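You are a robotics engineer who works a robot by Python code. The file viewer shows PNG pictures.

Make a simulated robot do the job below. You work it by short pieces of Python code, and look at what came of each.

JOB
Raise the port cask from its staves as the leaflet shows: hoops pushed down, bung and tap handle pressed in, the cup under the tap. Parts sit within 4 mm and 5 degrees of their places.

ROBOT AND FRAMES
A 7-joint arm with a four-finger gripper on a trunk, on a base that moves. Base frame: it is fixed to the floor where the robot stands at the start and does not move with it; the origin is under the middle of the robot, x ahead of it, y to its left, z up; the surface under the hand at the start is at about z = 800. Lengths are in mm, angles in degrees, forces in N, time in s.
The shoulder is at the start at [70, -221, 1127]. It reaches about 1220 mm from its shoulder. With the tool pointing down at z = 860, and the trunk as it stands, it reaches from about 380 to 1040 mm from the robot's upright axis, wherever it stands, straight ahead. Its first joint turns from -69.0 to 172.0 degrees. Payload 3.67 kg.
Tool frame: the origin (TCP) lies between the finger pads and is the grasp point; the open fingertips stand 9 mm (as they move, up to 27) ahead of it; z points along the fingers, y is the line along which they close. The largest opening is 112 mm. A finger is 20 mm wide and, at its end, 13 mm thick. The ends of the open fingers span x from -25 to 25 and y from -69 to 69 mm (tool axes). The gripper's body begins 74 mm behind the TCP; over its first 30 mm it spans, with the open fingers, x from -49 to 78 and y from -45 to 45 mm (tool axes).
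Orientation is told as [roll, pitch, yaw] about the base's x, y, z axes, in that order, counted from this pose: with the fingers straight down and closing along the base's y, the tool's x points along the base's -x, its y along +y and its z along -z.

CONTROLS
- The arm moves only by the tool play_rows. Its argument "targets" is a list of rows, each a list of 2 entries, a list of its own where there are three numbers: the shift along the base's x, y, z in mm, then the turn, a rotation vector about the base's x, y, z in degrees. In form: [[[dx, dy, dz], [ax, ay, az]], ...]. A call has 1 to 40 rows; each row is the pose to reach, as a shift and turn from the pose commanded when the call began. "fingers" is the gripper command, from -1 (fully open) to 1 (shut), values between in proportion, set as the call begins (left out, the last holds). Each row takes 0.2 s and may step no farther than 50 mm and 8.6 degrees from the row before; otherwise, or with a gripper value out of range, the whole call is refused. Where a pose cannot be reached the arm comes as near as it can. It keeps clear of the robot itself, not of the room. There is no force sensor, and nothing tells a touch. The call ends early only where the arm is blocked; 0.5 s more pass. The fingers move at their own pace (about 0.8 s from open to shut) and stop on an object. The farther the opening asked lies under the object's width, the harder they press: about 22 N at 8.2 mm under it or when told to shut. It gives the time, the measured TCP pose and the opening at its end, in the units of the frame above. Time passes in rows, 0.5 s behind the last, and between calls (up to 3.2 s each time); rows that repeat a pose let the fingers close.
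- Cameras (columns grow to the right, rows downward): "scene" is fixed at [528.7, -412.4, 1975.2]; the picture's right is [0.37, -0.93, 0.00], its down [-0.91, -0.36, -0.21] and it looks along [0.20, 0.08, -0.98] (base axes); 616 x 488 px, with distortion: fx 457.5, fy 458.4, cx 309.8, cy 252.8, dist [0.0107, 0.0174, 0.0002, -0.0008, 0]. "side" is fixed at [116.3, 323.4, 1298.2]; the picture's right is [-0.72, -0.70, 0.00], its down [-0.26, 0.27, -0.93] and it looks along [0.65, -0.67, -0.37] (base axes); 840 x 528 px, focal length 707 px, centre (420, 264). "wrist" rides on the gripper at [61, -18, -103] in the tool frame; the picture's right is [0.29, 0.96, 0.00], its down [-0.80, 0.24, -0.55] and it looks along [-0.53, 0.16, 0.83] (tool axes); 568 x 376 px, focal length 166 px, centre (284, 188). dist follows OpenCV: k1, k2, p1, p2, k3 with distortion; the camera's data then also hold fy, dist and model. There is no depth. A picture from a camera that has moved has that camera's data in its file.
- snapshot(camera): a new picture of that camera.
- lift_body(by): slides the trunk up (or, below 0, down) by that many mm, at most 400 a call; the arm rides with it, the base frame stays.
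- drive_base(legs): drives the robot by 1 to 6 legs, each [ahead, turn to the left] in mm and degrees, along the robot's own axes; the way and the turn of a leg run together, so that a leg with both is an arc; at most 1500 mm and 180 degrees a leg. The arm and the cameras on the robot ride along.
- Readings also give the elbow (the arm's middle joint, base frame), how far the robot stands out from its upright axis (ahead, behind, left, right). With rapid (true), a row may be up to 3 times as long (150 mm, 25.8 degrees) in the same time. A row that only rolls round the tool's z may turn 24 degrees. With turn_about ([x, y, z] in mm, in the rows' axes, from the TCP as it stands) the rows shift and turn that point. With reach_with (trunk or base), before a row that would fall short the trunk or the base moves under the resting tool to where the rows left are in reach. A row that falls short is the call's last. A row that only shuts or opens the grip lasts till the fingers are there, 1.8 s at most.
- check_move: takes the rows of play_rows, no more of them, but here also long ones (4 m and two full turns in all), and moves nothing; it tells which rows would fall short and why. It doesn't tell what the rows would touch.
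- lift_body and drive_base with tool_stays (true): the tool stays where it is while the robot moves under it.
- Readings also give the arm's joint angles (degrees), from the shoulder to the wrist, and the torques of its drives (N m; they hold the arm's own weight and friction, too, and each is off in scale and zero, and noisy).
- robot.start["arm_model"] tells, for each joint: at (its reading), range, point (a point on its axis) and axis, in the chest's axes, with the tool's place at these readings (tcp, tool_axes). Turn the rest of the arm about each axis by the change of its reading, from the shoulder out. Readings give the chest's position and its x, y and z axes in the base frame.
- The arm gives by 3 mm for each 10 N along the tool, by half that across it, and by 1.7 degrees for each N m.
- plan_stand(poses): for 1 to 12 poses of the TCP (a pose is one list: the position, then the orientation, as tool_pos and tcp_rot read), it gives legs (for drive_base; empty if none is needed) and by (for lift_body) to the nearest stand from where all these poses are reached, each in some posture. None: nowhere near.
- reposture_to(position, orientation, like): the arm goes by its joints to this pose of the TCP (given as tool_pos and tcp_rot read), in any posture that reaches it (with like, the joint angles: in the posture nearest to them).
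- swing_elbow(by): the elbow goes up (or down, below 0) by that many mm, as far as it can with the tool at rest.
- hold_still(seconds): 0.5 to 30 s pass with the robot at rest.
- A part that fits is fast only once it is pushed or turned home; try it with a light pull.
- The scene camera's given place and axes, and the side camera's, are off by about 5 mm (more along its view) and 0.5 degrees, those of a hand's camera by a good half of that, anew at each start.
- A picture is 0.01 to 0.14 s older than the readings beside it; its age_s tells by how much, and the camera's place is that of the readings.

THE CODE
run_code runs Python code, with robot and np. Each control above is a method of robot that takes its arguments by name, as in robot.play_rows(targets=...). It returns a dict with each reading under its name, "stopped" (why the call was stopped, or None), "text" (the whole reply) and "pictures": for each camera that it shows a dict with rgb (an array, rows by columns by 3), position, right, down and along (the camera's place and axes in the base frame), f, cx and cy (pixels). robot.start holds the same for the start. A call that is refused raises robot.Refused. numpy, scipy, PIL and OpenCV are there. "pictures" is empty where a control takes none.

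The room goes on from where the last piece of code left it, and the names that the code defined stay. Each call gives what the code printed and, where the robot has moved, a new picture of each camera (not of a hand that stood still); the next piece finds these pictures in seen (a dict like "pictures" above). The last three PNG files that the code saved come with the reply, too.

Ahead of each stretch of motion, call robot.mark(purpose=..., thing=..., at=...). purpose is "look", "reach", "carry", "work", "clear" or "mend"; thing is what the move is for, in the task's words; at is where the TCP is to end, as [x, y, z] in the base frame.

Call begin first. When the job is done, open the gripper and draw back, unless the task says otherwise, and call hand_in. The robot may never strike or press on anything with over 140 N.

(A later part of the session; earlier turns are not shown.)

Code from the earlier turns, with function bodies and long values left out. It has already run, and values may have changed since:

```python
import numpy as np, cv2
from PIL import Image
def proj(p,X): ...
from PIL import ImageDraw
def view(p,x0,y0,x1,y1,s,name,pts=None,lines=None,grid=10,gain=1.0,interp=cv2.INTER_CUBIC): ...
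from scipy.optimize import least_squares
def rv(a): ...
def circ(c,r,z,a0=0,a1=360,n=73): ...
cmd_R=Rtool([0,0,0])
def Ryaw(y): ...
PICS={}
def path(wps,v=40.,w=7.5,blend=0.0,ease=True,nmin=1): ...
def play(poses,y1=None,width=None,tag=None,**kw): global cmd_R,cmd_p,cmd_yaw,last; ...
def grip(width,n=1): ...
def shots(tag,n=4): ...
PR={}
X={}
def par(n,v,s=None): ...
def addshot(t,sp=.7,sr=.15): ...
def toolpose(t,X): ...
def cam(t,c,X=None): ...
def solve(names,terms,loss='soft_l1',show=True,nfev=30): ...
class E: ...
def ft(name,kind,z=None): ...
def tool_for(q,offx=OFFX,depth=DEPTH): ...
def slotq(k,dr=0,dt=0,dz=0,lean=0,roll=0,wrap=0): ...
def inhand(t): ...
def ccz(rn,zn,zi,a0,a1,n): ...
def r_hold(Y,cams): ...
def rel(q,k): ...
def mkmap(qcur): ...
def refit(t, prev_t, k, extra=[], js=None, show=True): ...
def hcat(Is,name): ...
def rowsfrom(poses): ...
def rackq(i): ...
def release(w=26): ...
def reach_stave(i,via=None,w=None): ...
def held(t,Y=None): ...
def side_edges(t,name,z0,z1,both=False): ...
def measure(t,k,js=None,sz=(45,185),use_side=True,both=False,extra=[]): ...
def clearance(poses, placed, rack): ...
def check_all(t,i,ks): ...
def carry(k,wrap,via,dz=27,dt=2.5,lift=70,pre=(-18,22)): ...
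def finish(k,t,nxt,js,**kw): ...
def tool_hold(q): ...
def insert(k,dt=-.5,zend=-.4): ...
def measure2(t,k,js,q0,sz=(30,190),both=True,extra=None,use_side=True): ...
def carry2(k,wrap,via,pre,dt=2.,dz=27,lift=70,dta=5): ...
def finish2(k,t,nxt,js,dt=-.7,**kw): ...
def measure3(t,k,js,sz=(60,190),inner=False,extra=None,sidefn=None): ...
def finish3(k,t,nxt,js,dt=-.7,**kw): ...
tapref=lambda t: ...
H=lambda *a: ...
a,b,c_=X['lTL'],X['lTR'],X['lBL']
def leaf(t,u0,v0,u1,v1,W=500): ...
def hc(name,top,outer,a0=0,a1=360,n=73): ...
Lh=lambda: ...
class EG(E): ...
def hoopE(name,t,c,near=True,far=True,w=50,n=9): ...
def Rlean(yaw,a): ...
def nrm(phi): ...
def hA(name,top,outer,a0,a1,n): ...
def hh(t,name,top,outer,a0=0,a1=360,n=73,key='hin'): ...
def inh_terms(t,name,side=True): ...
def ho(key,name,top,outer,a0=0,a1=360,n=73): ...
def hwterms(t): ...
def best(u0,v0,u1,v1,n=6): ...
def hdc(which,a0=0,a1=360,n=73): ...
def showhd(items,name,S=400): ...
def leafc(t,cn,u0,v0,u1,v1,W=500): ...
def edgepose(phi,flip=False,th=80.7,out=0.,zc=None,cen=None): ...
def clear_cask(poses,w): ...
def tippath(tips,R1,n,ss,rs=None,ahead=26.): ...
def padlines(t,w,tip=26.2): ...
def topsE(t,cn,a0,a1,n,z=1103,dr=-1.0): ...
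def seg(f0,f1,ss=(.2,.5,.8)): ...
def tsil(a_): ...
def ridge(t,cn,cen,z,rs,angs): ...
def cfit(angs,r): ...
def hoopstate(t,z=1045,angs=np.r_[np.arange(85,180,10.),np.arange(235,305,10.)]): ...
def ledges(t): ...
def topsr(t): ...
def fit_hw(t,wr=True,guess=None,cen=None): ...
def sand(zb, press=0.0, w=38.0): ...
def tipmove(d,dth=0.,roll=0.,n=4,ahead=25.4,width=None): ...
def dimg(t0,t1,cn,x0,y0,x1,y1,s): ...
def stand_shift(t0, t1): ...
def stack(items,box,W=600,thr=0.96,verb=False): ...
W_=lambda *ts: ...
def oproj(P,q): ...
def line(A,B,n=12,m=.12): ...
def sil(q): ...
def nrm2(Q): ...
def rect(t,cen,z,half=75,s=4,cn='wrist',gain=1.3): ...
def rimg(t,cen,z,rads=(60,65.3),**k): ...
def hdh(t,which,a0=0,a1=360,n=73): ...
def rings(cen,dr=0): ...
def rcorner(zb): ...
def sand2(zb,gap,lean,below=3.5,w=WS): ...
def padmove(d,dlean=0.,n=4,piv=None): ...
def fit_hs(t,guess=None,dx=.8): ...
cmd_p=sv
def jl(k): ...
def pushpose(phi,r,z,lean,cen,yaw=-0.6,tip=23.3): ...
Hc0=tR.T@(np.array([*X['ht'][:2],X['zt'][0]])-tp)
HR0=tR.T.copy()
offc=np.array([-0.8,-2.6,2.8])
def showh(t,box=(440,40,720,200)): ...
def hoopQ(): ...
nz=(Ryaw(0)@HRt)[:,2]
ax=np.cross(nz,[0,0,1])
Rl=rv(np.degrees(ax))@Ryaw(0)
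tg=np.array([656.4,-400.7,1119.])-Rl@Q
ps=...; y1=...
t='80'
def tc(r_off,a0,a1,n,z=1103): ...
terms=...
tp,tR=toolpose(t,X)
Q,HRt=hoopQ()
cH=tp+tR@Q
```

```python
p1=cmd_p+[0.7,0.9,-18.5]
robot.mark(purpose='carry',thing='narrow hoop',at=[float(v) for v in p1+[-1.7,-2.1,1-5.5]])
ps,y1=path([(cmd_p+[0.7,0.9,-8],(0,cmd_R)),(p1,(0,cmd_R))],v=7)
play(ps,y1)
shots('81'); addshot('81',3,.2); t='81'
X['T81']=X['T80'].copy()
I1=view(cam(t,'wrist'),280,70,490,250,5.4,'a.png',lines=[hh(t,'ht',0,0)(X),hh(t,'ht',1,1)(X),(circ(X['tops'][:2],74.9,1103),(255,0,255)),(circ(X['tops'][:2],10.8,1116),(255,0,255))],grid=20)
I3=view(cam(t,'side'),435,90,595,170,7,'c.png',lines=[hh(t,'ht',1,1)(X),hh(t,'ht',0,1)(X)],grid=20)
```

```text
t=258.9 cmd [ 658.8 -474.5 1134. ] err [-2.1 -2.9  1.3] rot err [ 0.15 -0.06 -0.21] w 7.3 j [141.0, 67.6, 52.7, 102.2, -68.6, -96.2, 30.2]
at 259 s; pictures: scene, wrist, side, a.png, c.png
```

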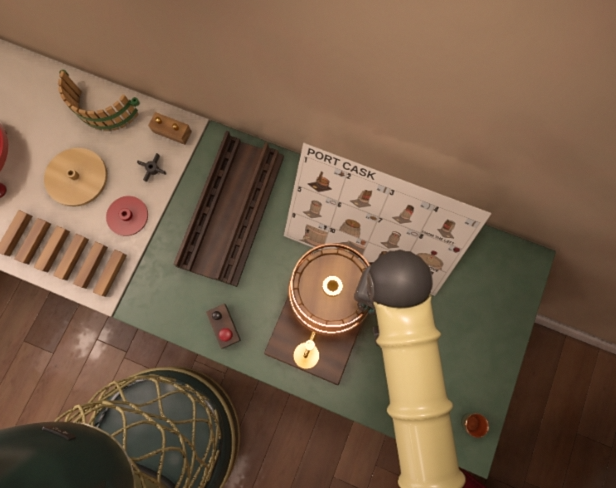

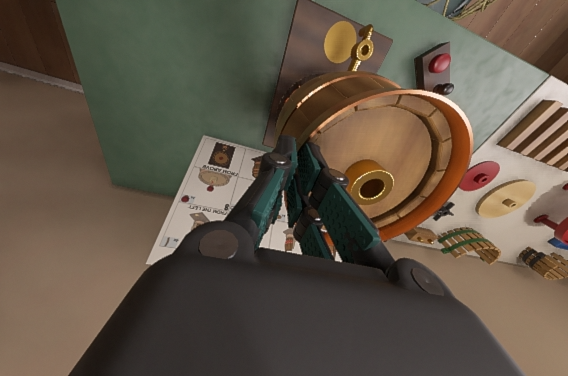

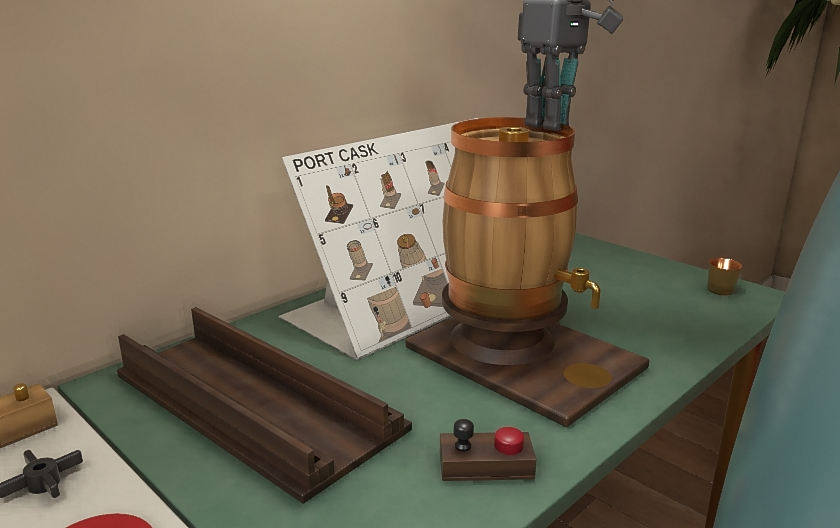

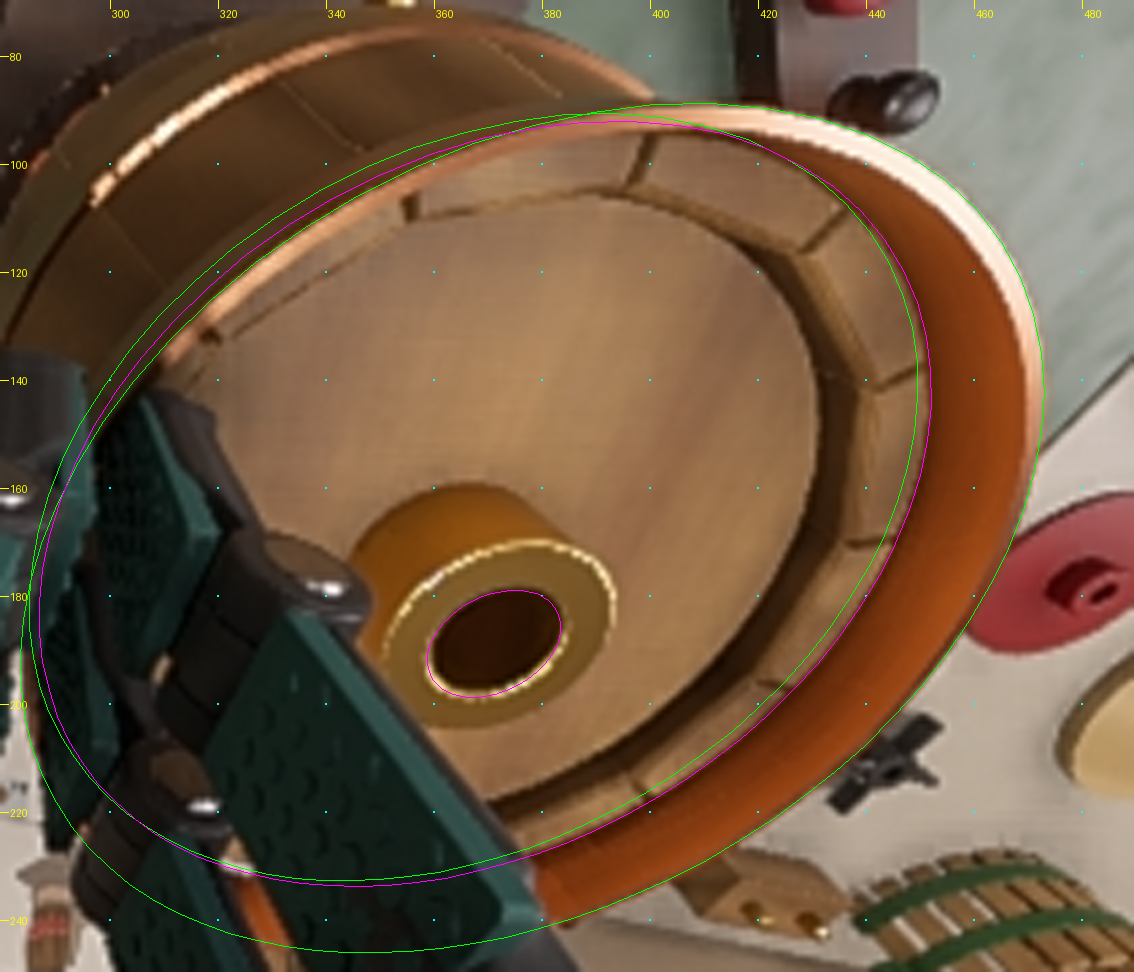

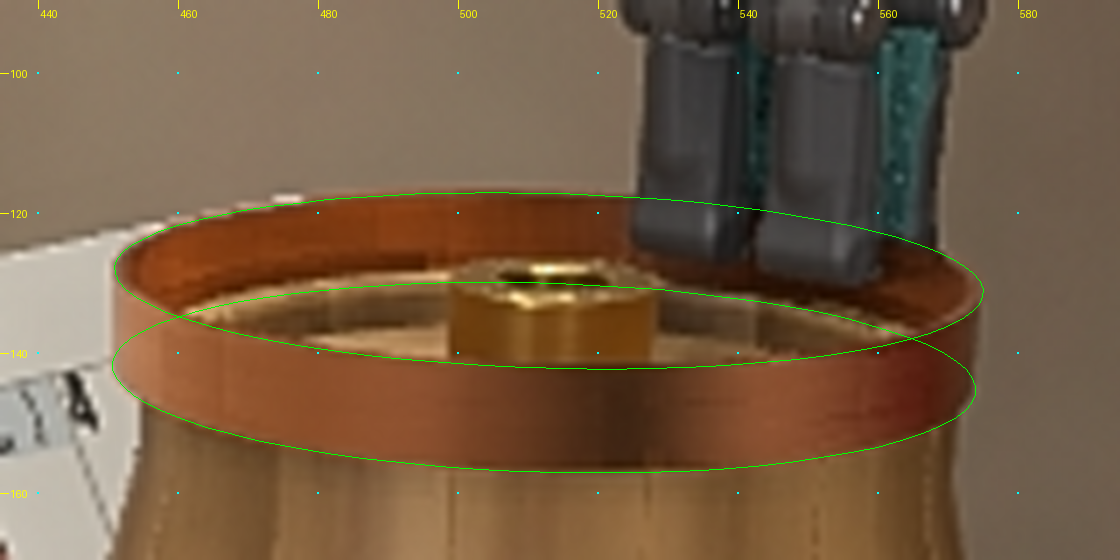

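```python
ps,y1=path([(cmd_p+[0,-0.4,-5.5],(0,cmd_R))],v=4)
play(ps,y1)
robot.mark(purpose='clear',thing='narrow hoop',at=[float(v) for v in cmd_p+[-2,-2.5,1]])
grip(15)
shots('82'); addshot('82',3,.2); t='82'
X['T82']=X['T80'].copy()
par('hn',[656.5,-400,1079,0,0],[1.5,1.5,30,6,6])
I1=view(cam(t,'wrist'),280,70,490,250,5.4,'a.png',lines=[ho('hn','ht',1,1)(X),(circ(X['tops'][:2],74.9,1103),(255,0,255)),(circ(X['tops'][:2],10.8,1116),(255,0,255))],grid=20)
I3=view(cam(t,'side'),435,100,595,200,7,'c.png',lines=[ho('hn','ht',1,1,30,235)(X),ho('hn','ht',0,1,30,235)(X)],grid=20)
```

```text
t=259.8 cmd [ 658.8 -474.9 1128.5] err [-2.1 -4.7  3. ] rot err [ 0.15 -0.06 -0.21] w 7.3 j [140.9, 67.9, 52.4, 102.5, -68.9, -95.8, 30.1]
t=260.3 cmd [ 658.8 -474.9 1128.5] err [-2.7 -4.7  3.3] rot err [ 0.25 -0.16 -0.21] w 14.4 j [141.0, 68.0, 52.4, 102.5, -68.9, -95.8, 30.1]
at 260 s; pictures: scene, wrist, side, a.png, c.png
```

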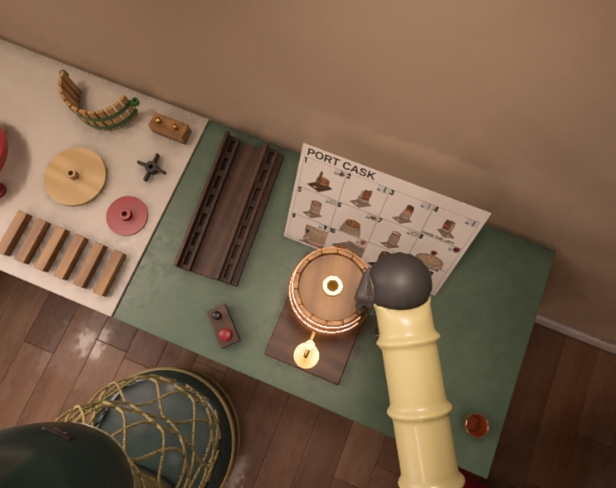

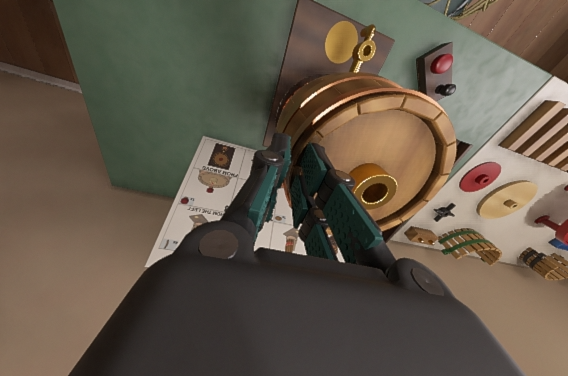

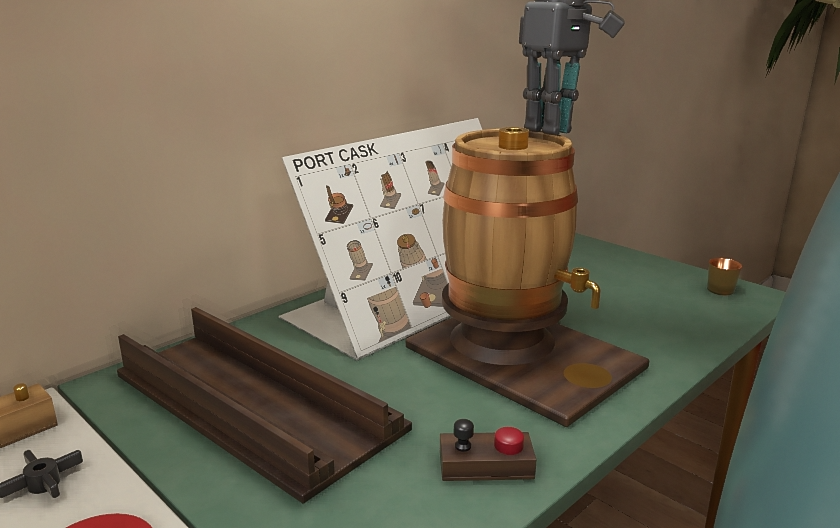

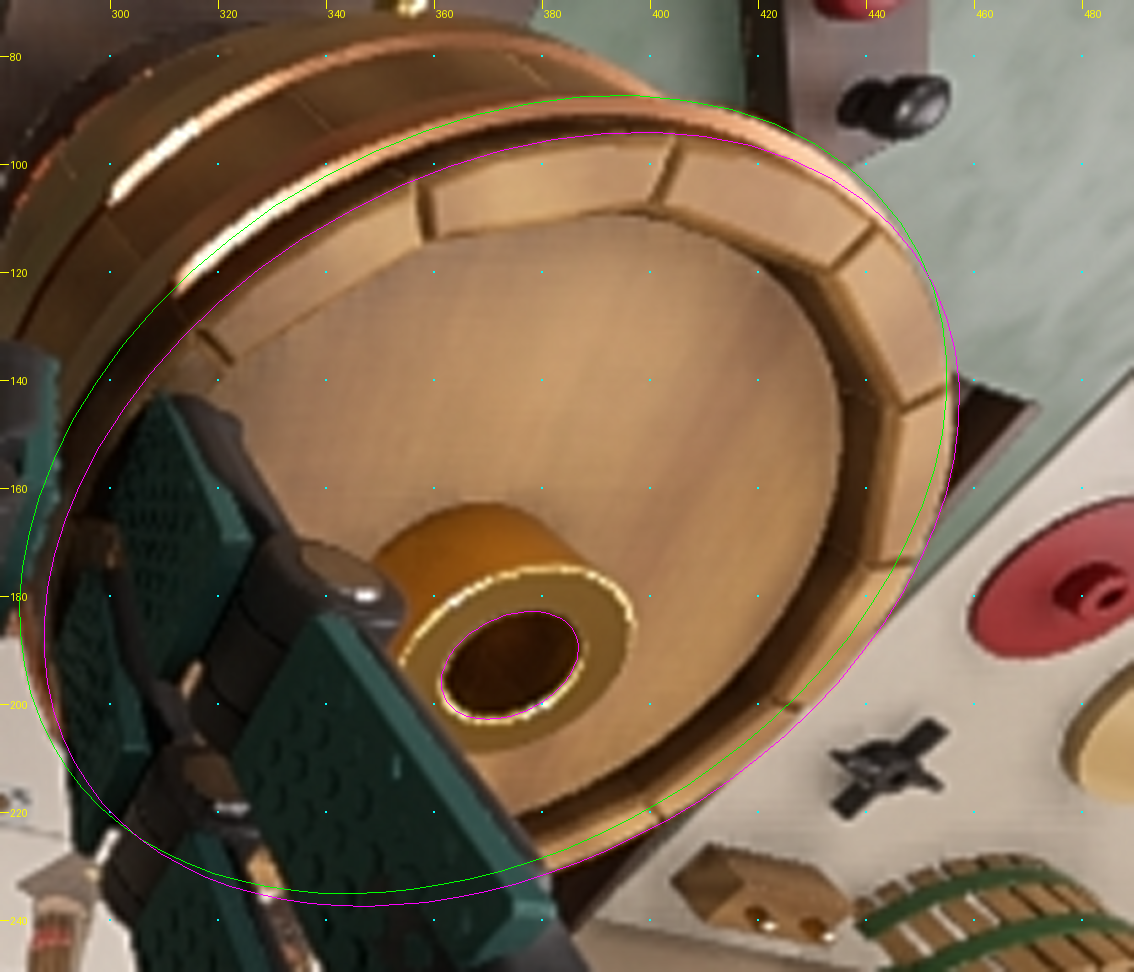

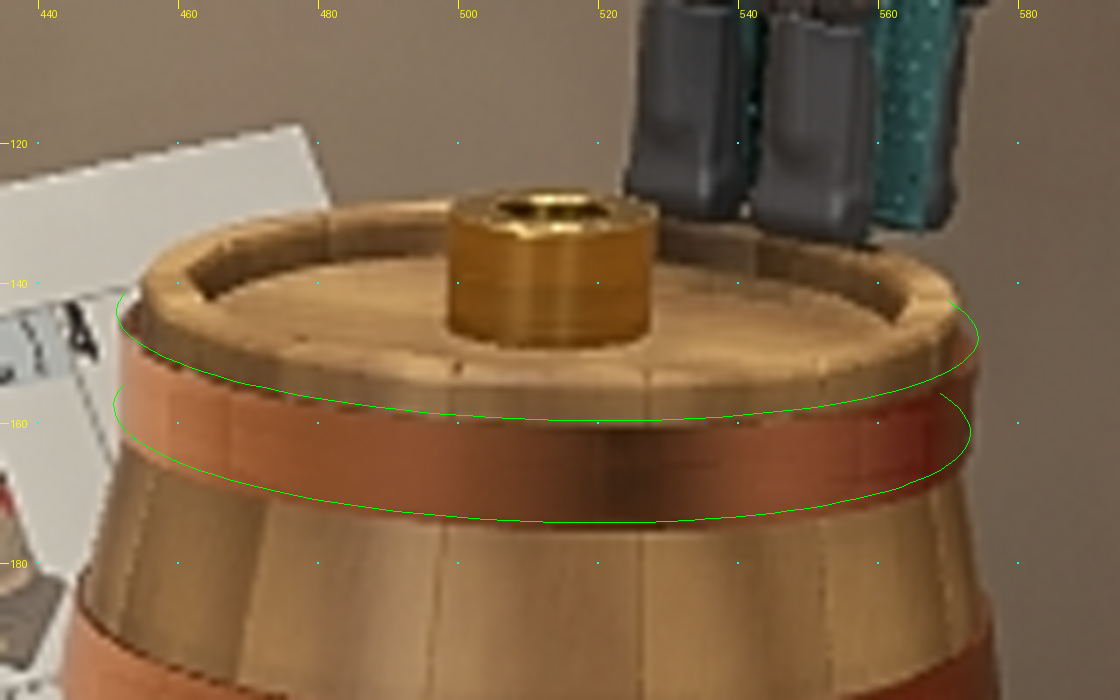

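```python
print(a,b,c_)
I=leafc('0','scene',0,0,1,1,W=1300); Image.fromarray(I.clip(0,255).astype(np.uint8)).save('a.png')
I=leafc('1','wrist',0,0,1,1,W=1300); Image.fromarray(I.clip(0,255).astype(np.uint8)).save('b.png')
I=leafc('70','wrist',0,0,1,1,W=1300); Image.fromarray(I.clip(0,255).astype(np.uint8)).save('c.png')
```

```text
[ 928.07 -231.44 1063.47] [ 925.56 -650.03 1063.02] [ 777.12 -229.29  803.29]
at 260 s; pictures: a.png, b.png, c.png
```

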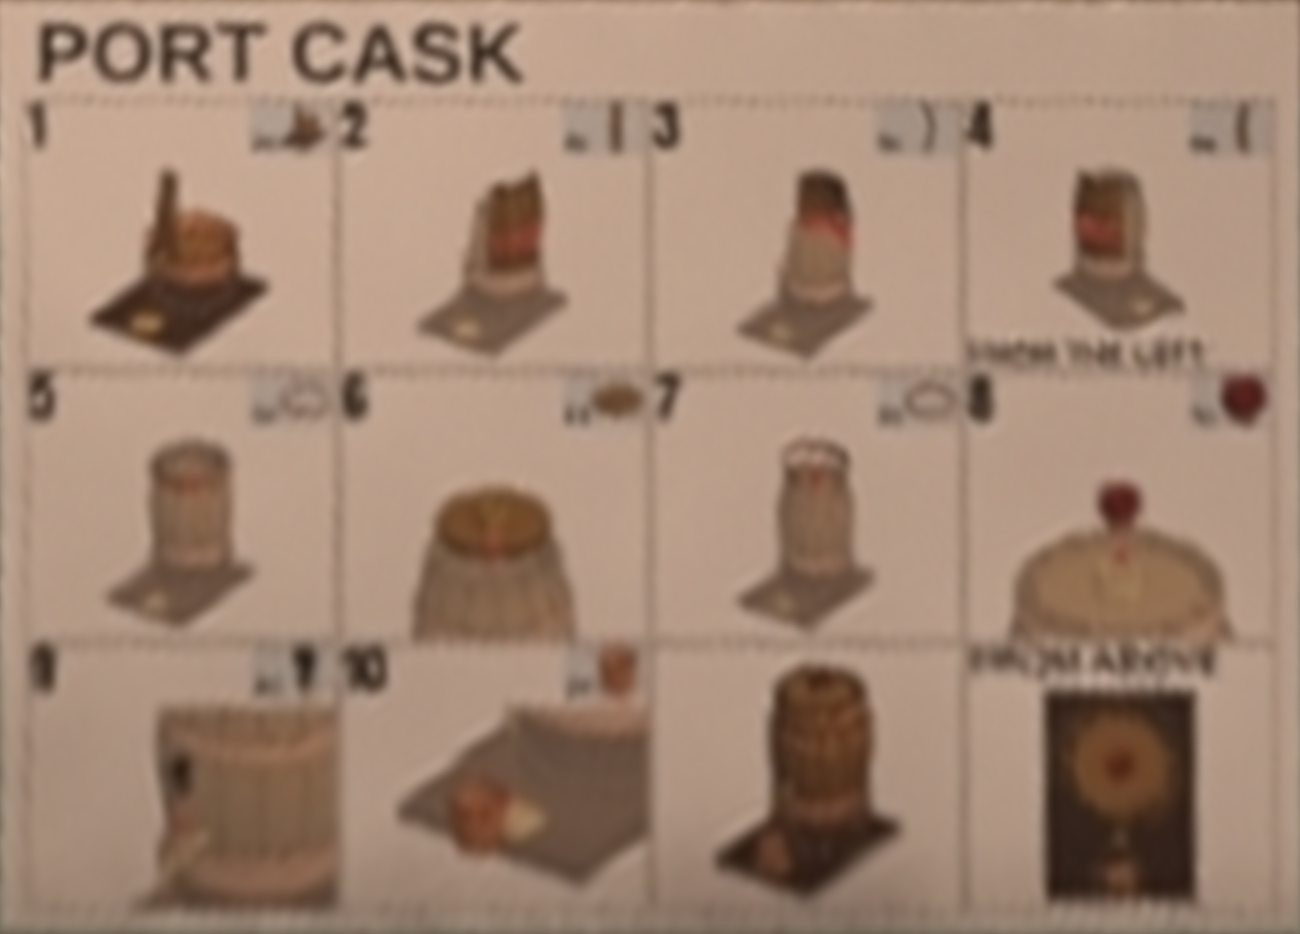

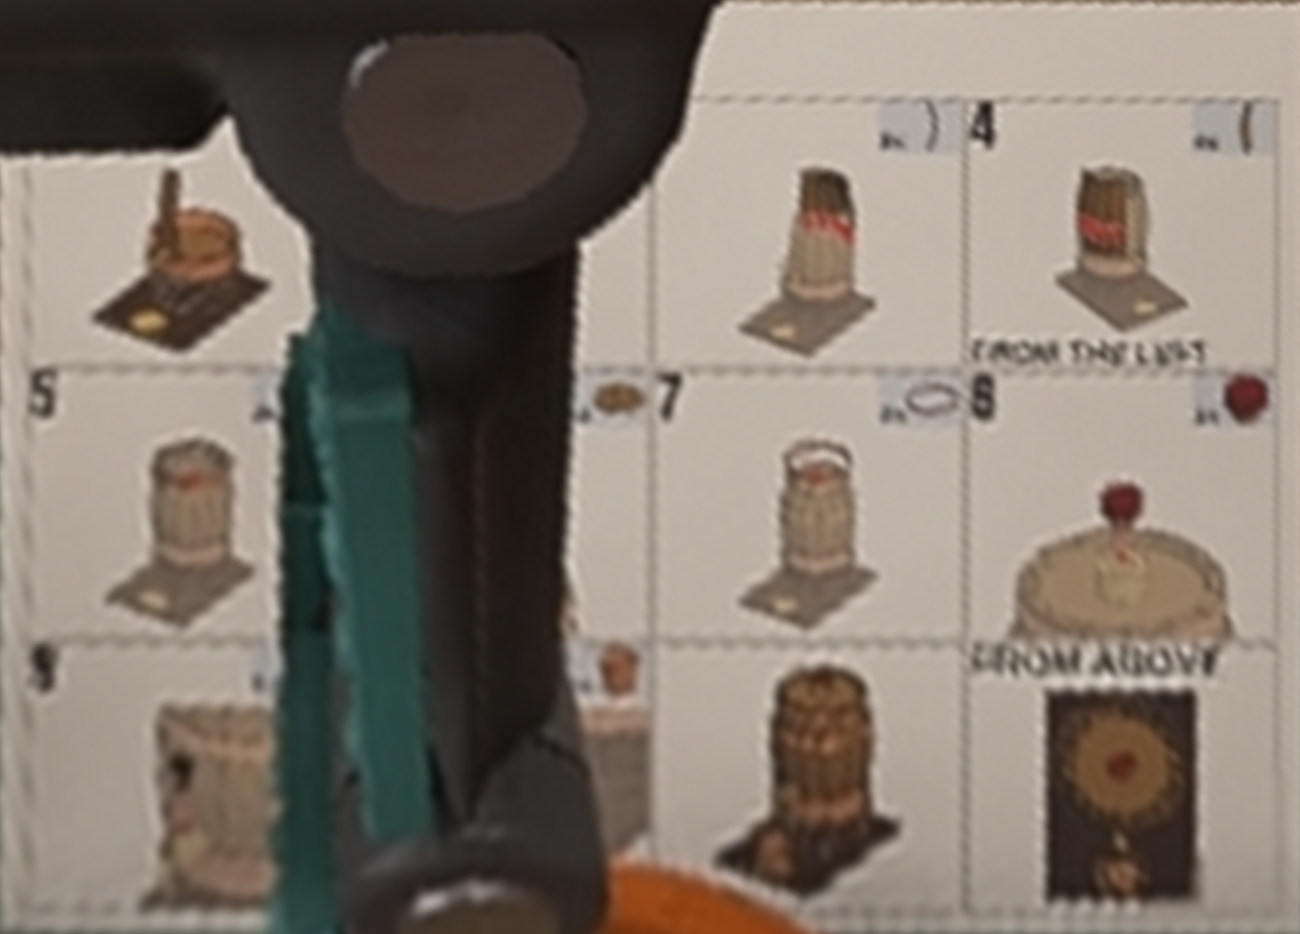

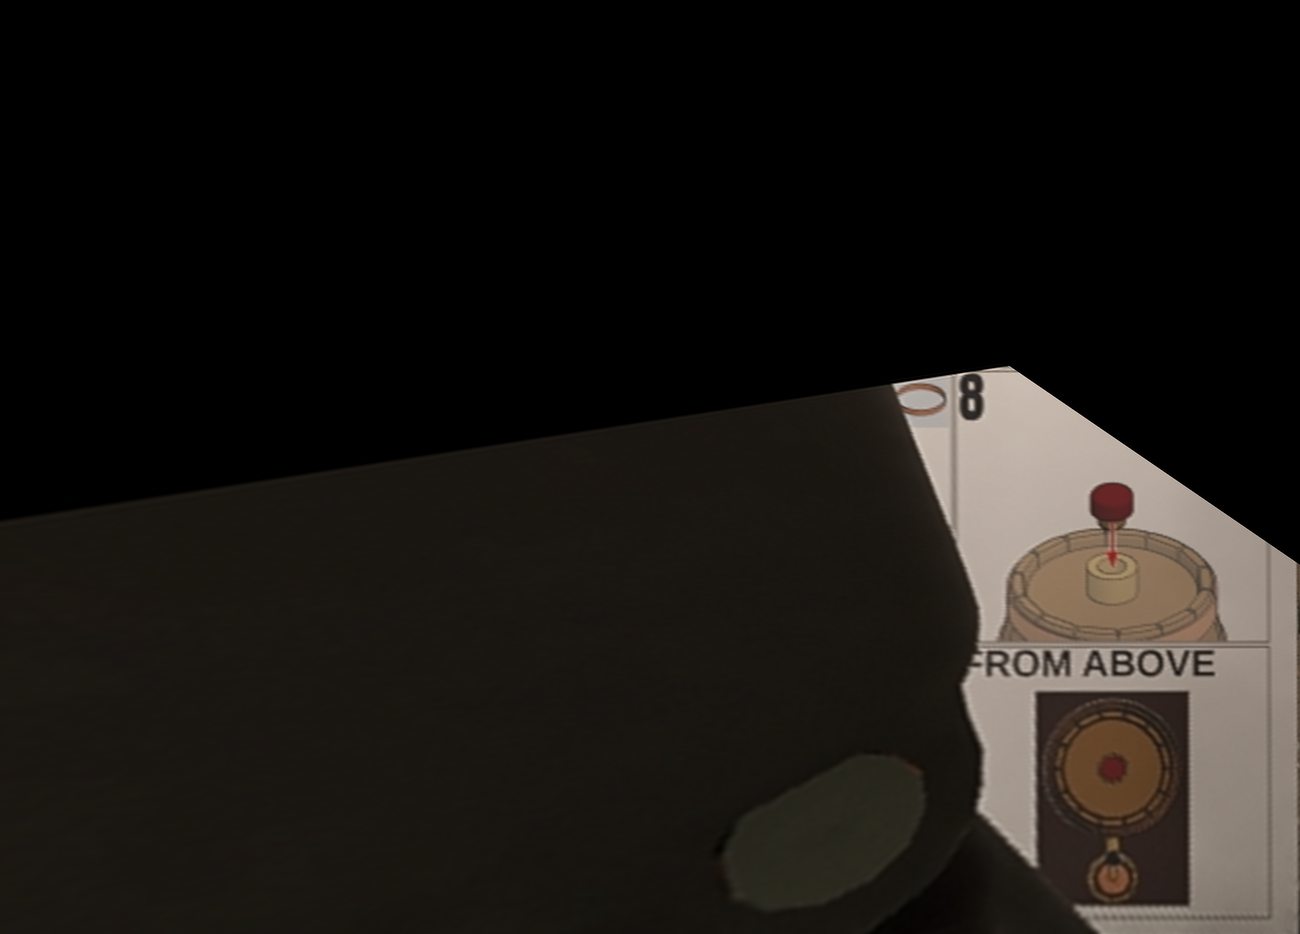

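```python
I=leafc('70','wrist',0.75,0.48,0.97,0.70,W=1200); Image.fromarray((255*(I.clip(0,255)/255)**.7).astype(np.uint8)).save('a.png')
I=leafc('60','wrist',0.75,0.48,0.97,0.70,W=1200); Image.fromarray((255*(I.clip(0,255)/255)**.7).astype(np.uint8)).save('b.png')
I=leafc('82','side',0.0,0.38,0.55,1,W=1200); Image.fromarray((255*(I.clip(0,255)/255)**.9).astype(np.uint8)).save('c.png')
```

```text
at 260 s; pictures: a.png, b.png, c.png
```

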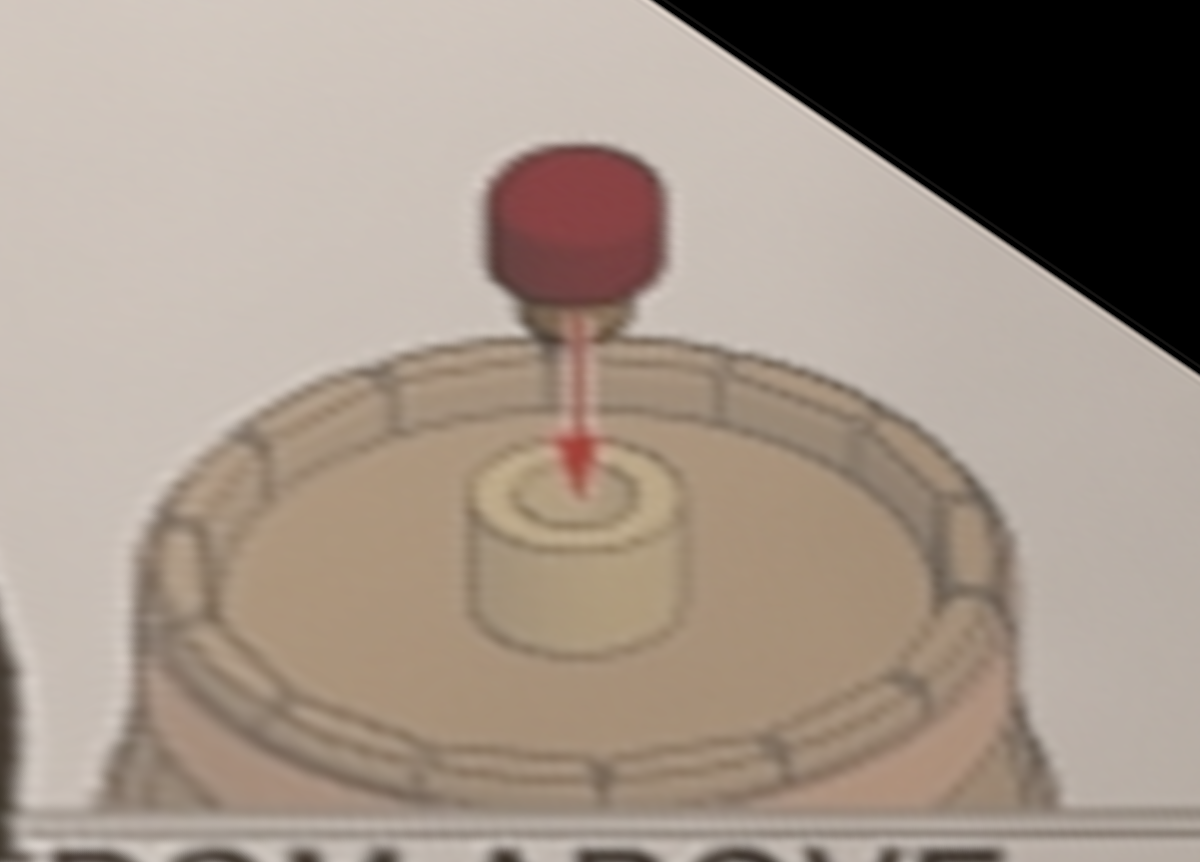

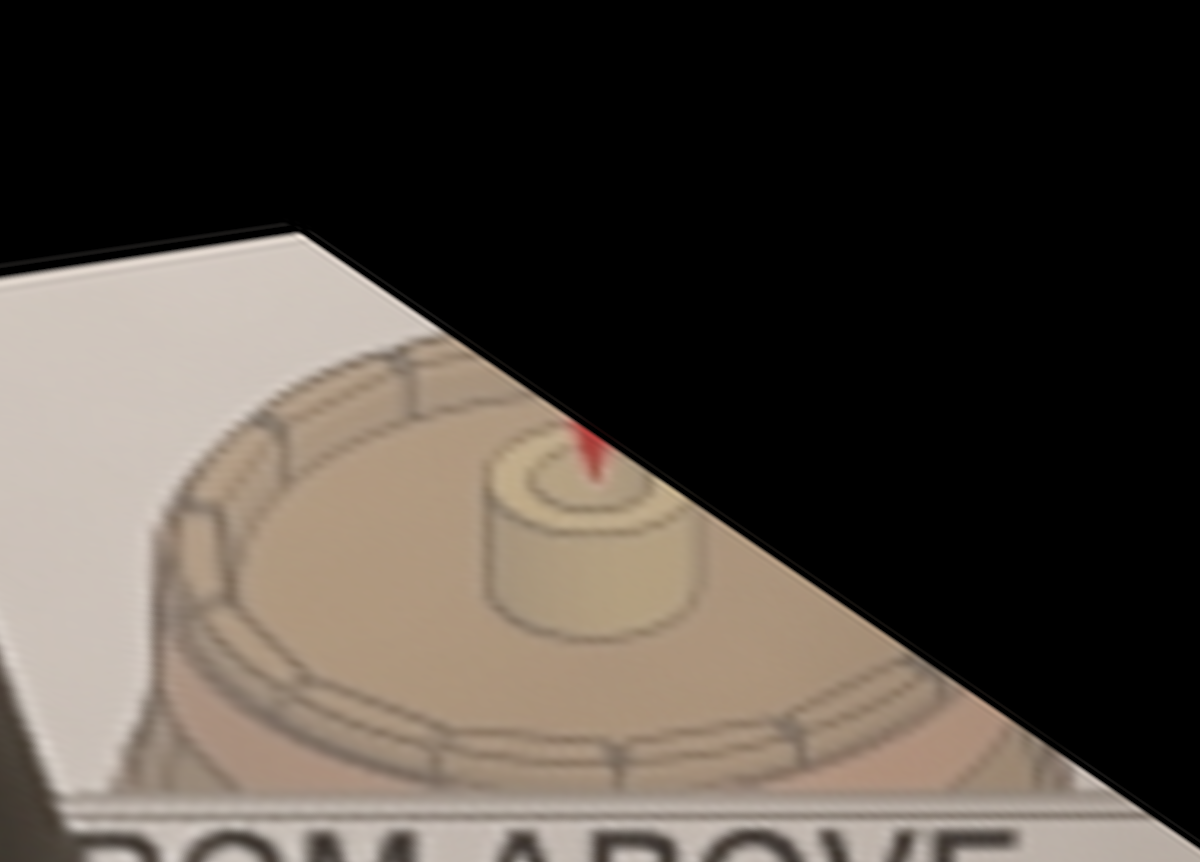

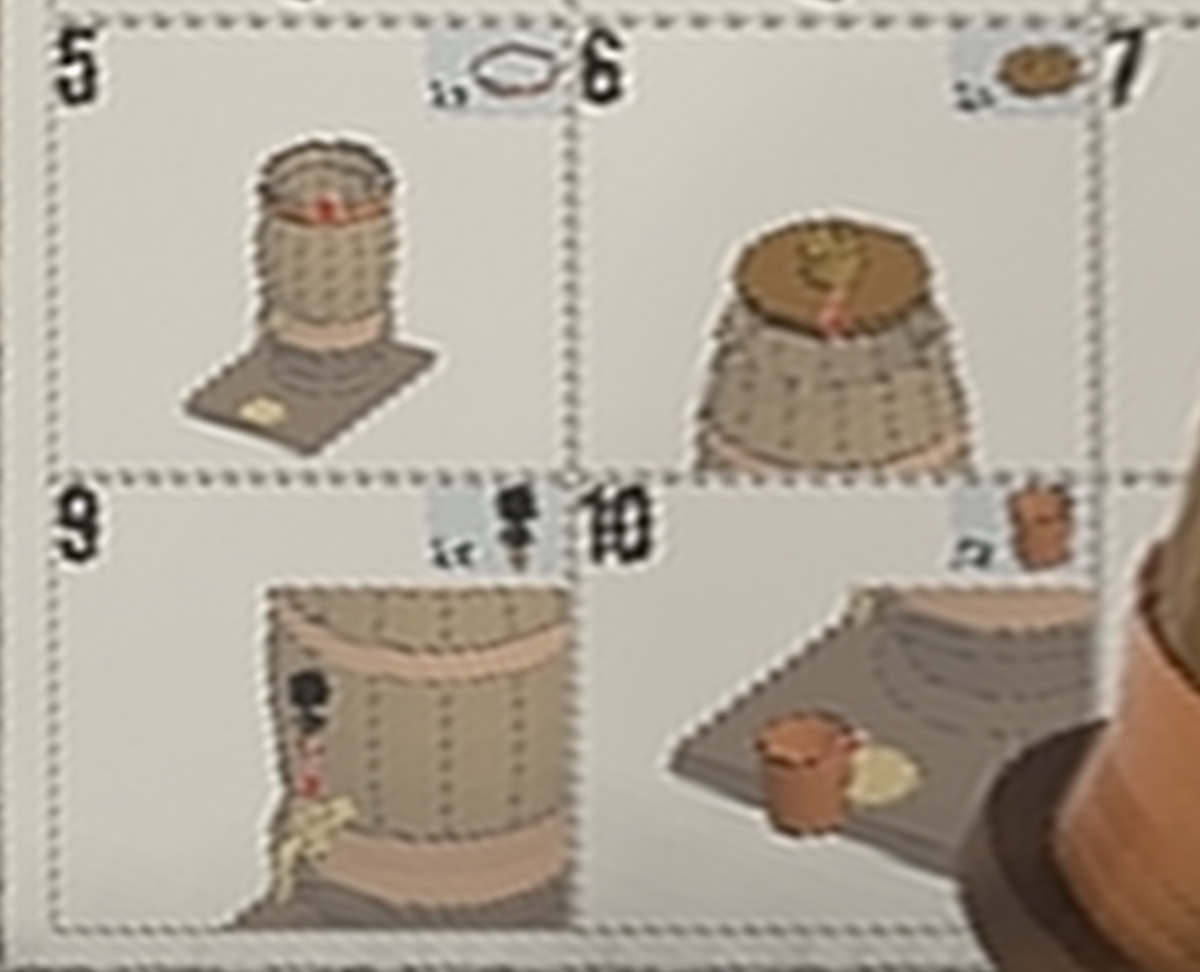

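```python
def panel(t):
    I=leafc(t,'wrist',0.75,0.48,0.97,0.70,W=1200); return I
I70=panel('70'); I60=panel('60')
import matplotlib
matplotlib.use('Agg')
import matplotlib.pyplot as plt
fig,ax=plt.subplots(4,1,figsize=(12,12))
for I,nm,dx in ((I70,'70',0),(I60,'60',17)):
    g=I.mean(2); 
    ax[0].plot(np.arange(720,830),g[720:830,500+dx:530+dx].mean(1),label=nm+' near x=515')
    ax[0].plot(np.arange(720,830),g[720:830,670+dx:690+dx].mean(1),label=nm+' near x=680')
    ax[1].plot(np.arange(300,440),g[300:440,660:680].mean(1),label=nm+' far')
    ax[2].plot(np.arange(110,260),g[555:575,110:260].mean(0),label=nm+' left')
    ax[3].plot(np.arange(900,1050),g[545:565,900:1050].mean(0),label=nm+' right')
for q in ax: q.legend(); q.grid()
plt.savefig('a.png'); plt.close()
J=I70[480:830,90:450]; J=(J-J.min())/(J.max()-J.min()); Image.fromarray((255*J).astype(np.uint8)).resize((1080,1050),Image.BICUBIC).save('b.png')
J=I60[480:800,100:460]; J=(J-J.min())/(J.max()-J.min()); Image.fromarray((255*J).astype(np.uint8)).resize((1080,960),Image.BICUBIC).save('c.png')
```

```text
Traceback (most recent call last):
  File "code159", line 4, in <module>
    import matplotlib
ModuleNotFoundError: No module named 'matplotlib'
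at 260 s; pictures: none, as the robot has not moved
```

```python
J=I70[480:830,90:450]; J=(J-J.min())/(J.max()-J.min()); Image.fromarray((255*J).astype(np.uint8)).resize((1080,1050),Image.BICUBIC).save('b.png')
J=I60[480:790,100:460]; J=(J-J.min())/(J.max()-J.min()); Image.fromarray((255*J).astype(np.uint8)).resize((1080,930),Image.BICUBIC).save('c.png')
from scipy.signal import find_peaks
def mins(v,o):
    i,_=find_peaks(-v,prominence=1.0); return [(int(k+o),round(float(v[k]))) for k in i]
for I,nm,dx in ((I70,'70',0),(I60,'60',17)):
    g=I.mean(2)
    print(nm,'near515',mins(g[720:830,500+dx:530+dx].mean(1),720),'near680',mins(g[720:830,670+dx:690+dx].mean(1),720))
    print('  far',mins(g[300:440,620:660].mean(1),300),mins(g[300:440,470:490].mean(1),300),'left',mins(g[555:575,110:260].mean(0),110),'right',mins(g[545:565,900:1050].mean(0),900))
for t in ('60','70'):
    c=cam(t,'wrist'); P=a+np.array([.78,.86,.94])[:,None]*(b-a)+.65*(c_-a); print(t,proj(c,P))
```

```text
70 near515 [(753, 94), (779, 91), (805, 102)] near680 [(749, 92), (772, 91), (803, 96)]
  far [(341, 80), (363, 91), (391, 110), (410, 91)] [(312, 170), (343, 101), (365, 105), (391, 112), (417, 96)] left [(150, 88), (207, 90)] right [(936, 70), (1001, 74)]
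60 near515 [(737, 98), (762, 93), (785, 106), (816, 103)] near680 [(732, 92), (755, 89), (785, 99), (816, 102)]
  far [] [(347, -2), (380, 116), (402, 95)] left [(166, 82), (228, 88)] right []
60 [[ 91.47 317.55]
 [ 46.43 296.12]
 [-18.44 265.27]]
70 [[135.46 264.86]
 [107.69 241.67]
 [ 71.28 211.27]]
at 260 s; pictures: b.png, c.png
```

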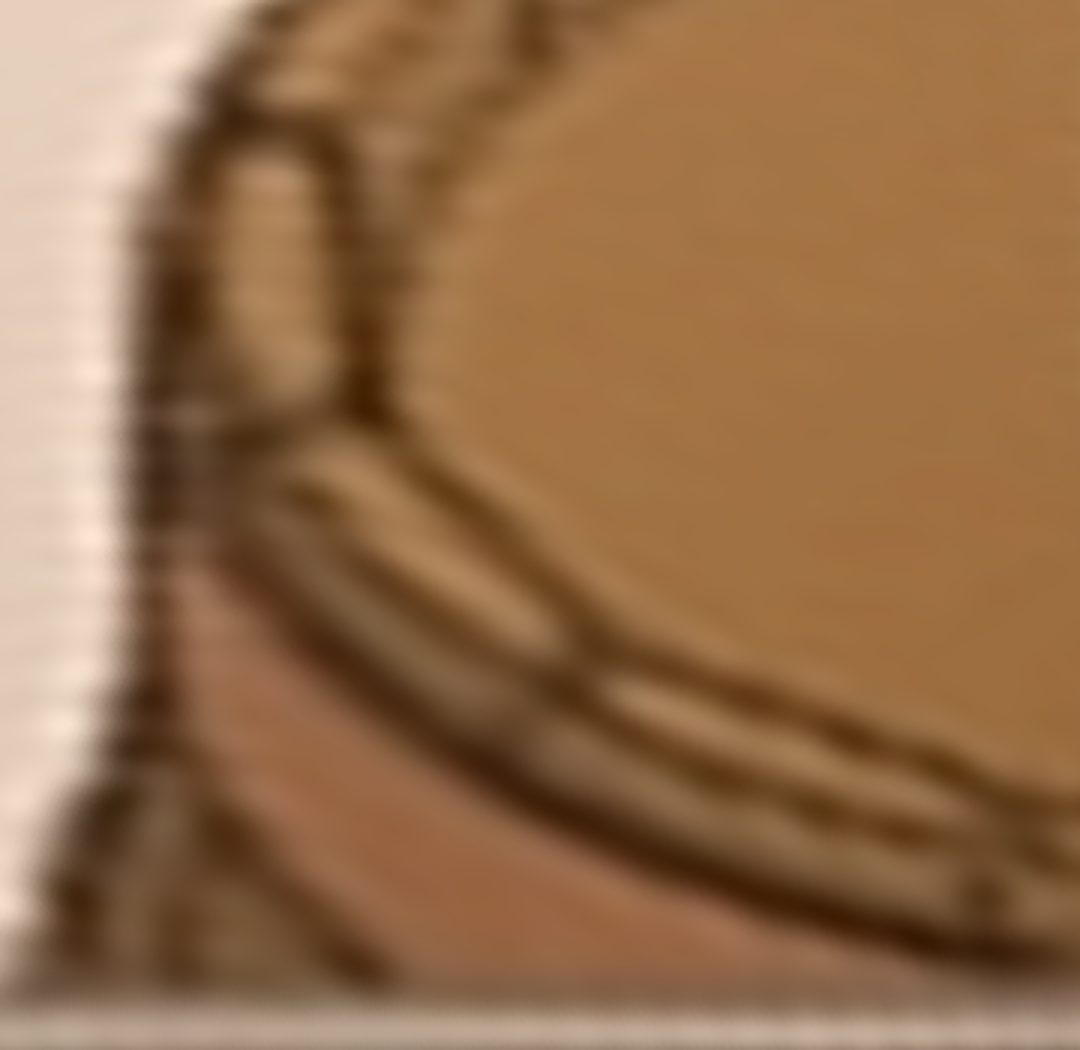

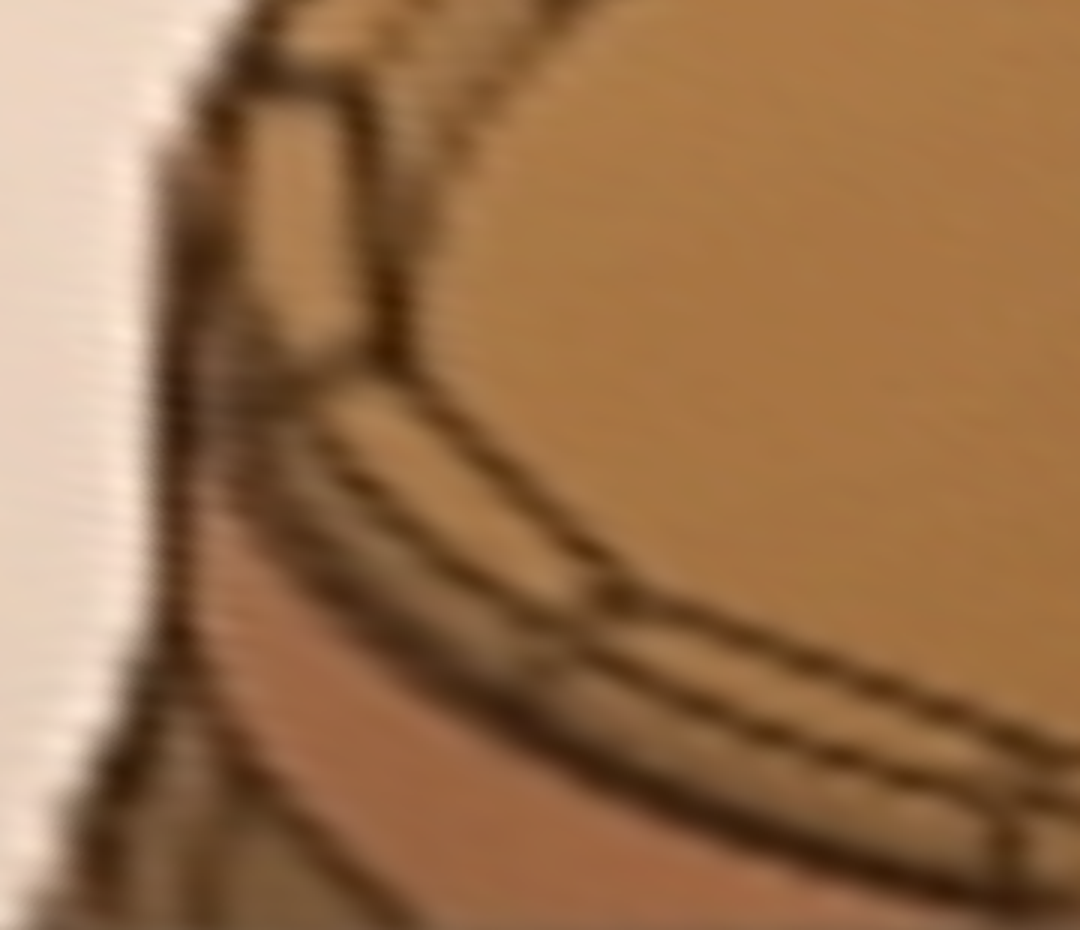

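```python
from scipy.ndimage import map_coordinates,gaussian_filter
def pproj(P,el,D,s,u0,v0,zt,sx=1.,sk=0.):
    # P: (right, toward viewer, up)
    e=np.radians(el); z=P[:,2]-zt
    dep=D-(P[:,1]*np.cos(e)+z*np.sin(e)); up=z*np.cos(e)-P[:,1]*np.sin(e)
    u=s*D*P[:,0]/dep; v=-s*D*up/dep
    return np.stack([u0+sx*u,v0+v+sk*u],1)
def arc(r,z,a0,a1,n=20):
    A=np.radians(np.linspace(a0,a1,n)); return np.stack([r*np.sin(A),r*np.cos(A),np.full(n,z)],1)
def curves8(x,full=True):
    el,iD,s,u0,v0,sx,sk,Rs,h,zb,zh=x; cp=(el,1000/iD,s,u0,v0,1116.,sx,sk)
    L=[arc(18.7,zb,-120,120,16),arc(18.7,zh,-70,70,12),arc(64.3,zh,120,165,8),arc(64.3,zh,195,240,8),
       arc(Rs,1103,-65,60,40),arc(Rs,1103,115,165,16),arc(Rs,1103,195,250,16),
       arc(77.3,1103-h,-70,-25,20),arc(77.3,1103-h,30,65,12),arc(78.5,1103-h-17.7,-75,-60,8),arc(78.5,1103-h-17.7,60,75,8)]
    return [pproj(P,*cp) for P in L]
def fitlines(I,cf,x0,sig,rngs=(12,8,6),mask=None):
    g=gaussian_filter(I.mean(2),1.5); x=np.array(x0,float)
    for rng in rngs:
        obs=[]
        for q in cf(x):
            tg_=np.gradient(q,axis=0); n=np.stack([-tg_[:,1],tg_[:,0]],1); n/=np.linalg.norm(n,axis=1)[:,None]
            d=np.arange(-rng,rng+.01,.5); S=q[:,None]+d[None,:,None]*n[:,None]
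            v=map_coordinates(g,[S[...,1],S[...,0]],order=1,cval=0); i=v.argmin(1)
            ok=(i>0)&(i<len(d)-1)&(v.min(1)>20)
            obs.append((q+d[i][:,None]*n,n,ok))
        def res(y): return np.concatenate([((q-o)*n).sum(1)[ok]/1.5 for q,(o,n,ok) in zip(cf(y),obs)]+[(y-x0)/sig])
        s_=least_squares(res,x,loss='soft_l1'); x=s_.x
    sd=np.sqrt(np.diag(np.linalg.inv(s_.jac.T@s_.jac)))
    return x,sd,np.sqrt(np.mean(s_.fun**2))
def drawl(I,qs,name,s=1):
    J=Image.fromarray((255*(I.clip(0,255)/255)**.7).astype(np.uint8)); J=J.resize((int(J.width*s),int(J.height*s)),Image.BICUBIC); d=ImageDraw.Draw(J)
    for q in qs: d.line([tuple((p+.5)*s-.5) for p in q],fill=(0,255,0))
    J.save(name)
sig=np.array([5,1.5,.5,30,30,.03,.03,1,5,1,1])
for I,nm,u0,v0 in ((I70,'a.png',577,495),(I60,'b.png',595,480)):
    x,sd,r=fitlines(I,curves8,np.array([30,.8,5.55,u0,v0,1,0,75.5,6,1116.1,1093.8]),sig,(14,9,7,6))
    print(x.round(2),sd.round(2),r); drawl(I,curves8(x),nm)
```

```text
[  30.67    0.2     5.87  577.68  491.69    0.97   -0.     73.38    3.83 1114.96 1094.44] [0.33 0.2  0.06 0.36 2.97 0.01 0.   0.36 0.39 0.54 0.43] 1.1531764690851636
[  30.7     0.11    5.82  592.86  477.72    0.97   -0.     73.6     4.11 1115.53 1094.72] [0.39 0.24 0.06 0.77 3.56 0.01 0.   0.45 0.46 0.62 0.56] 0.9261647897968508
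at 260 s; pictures: a.png, b.png
```

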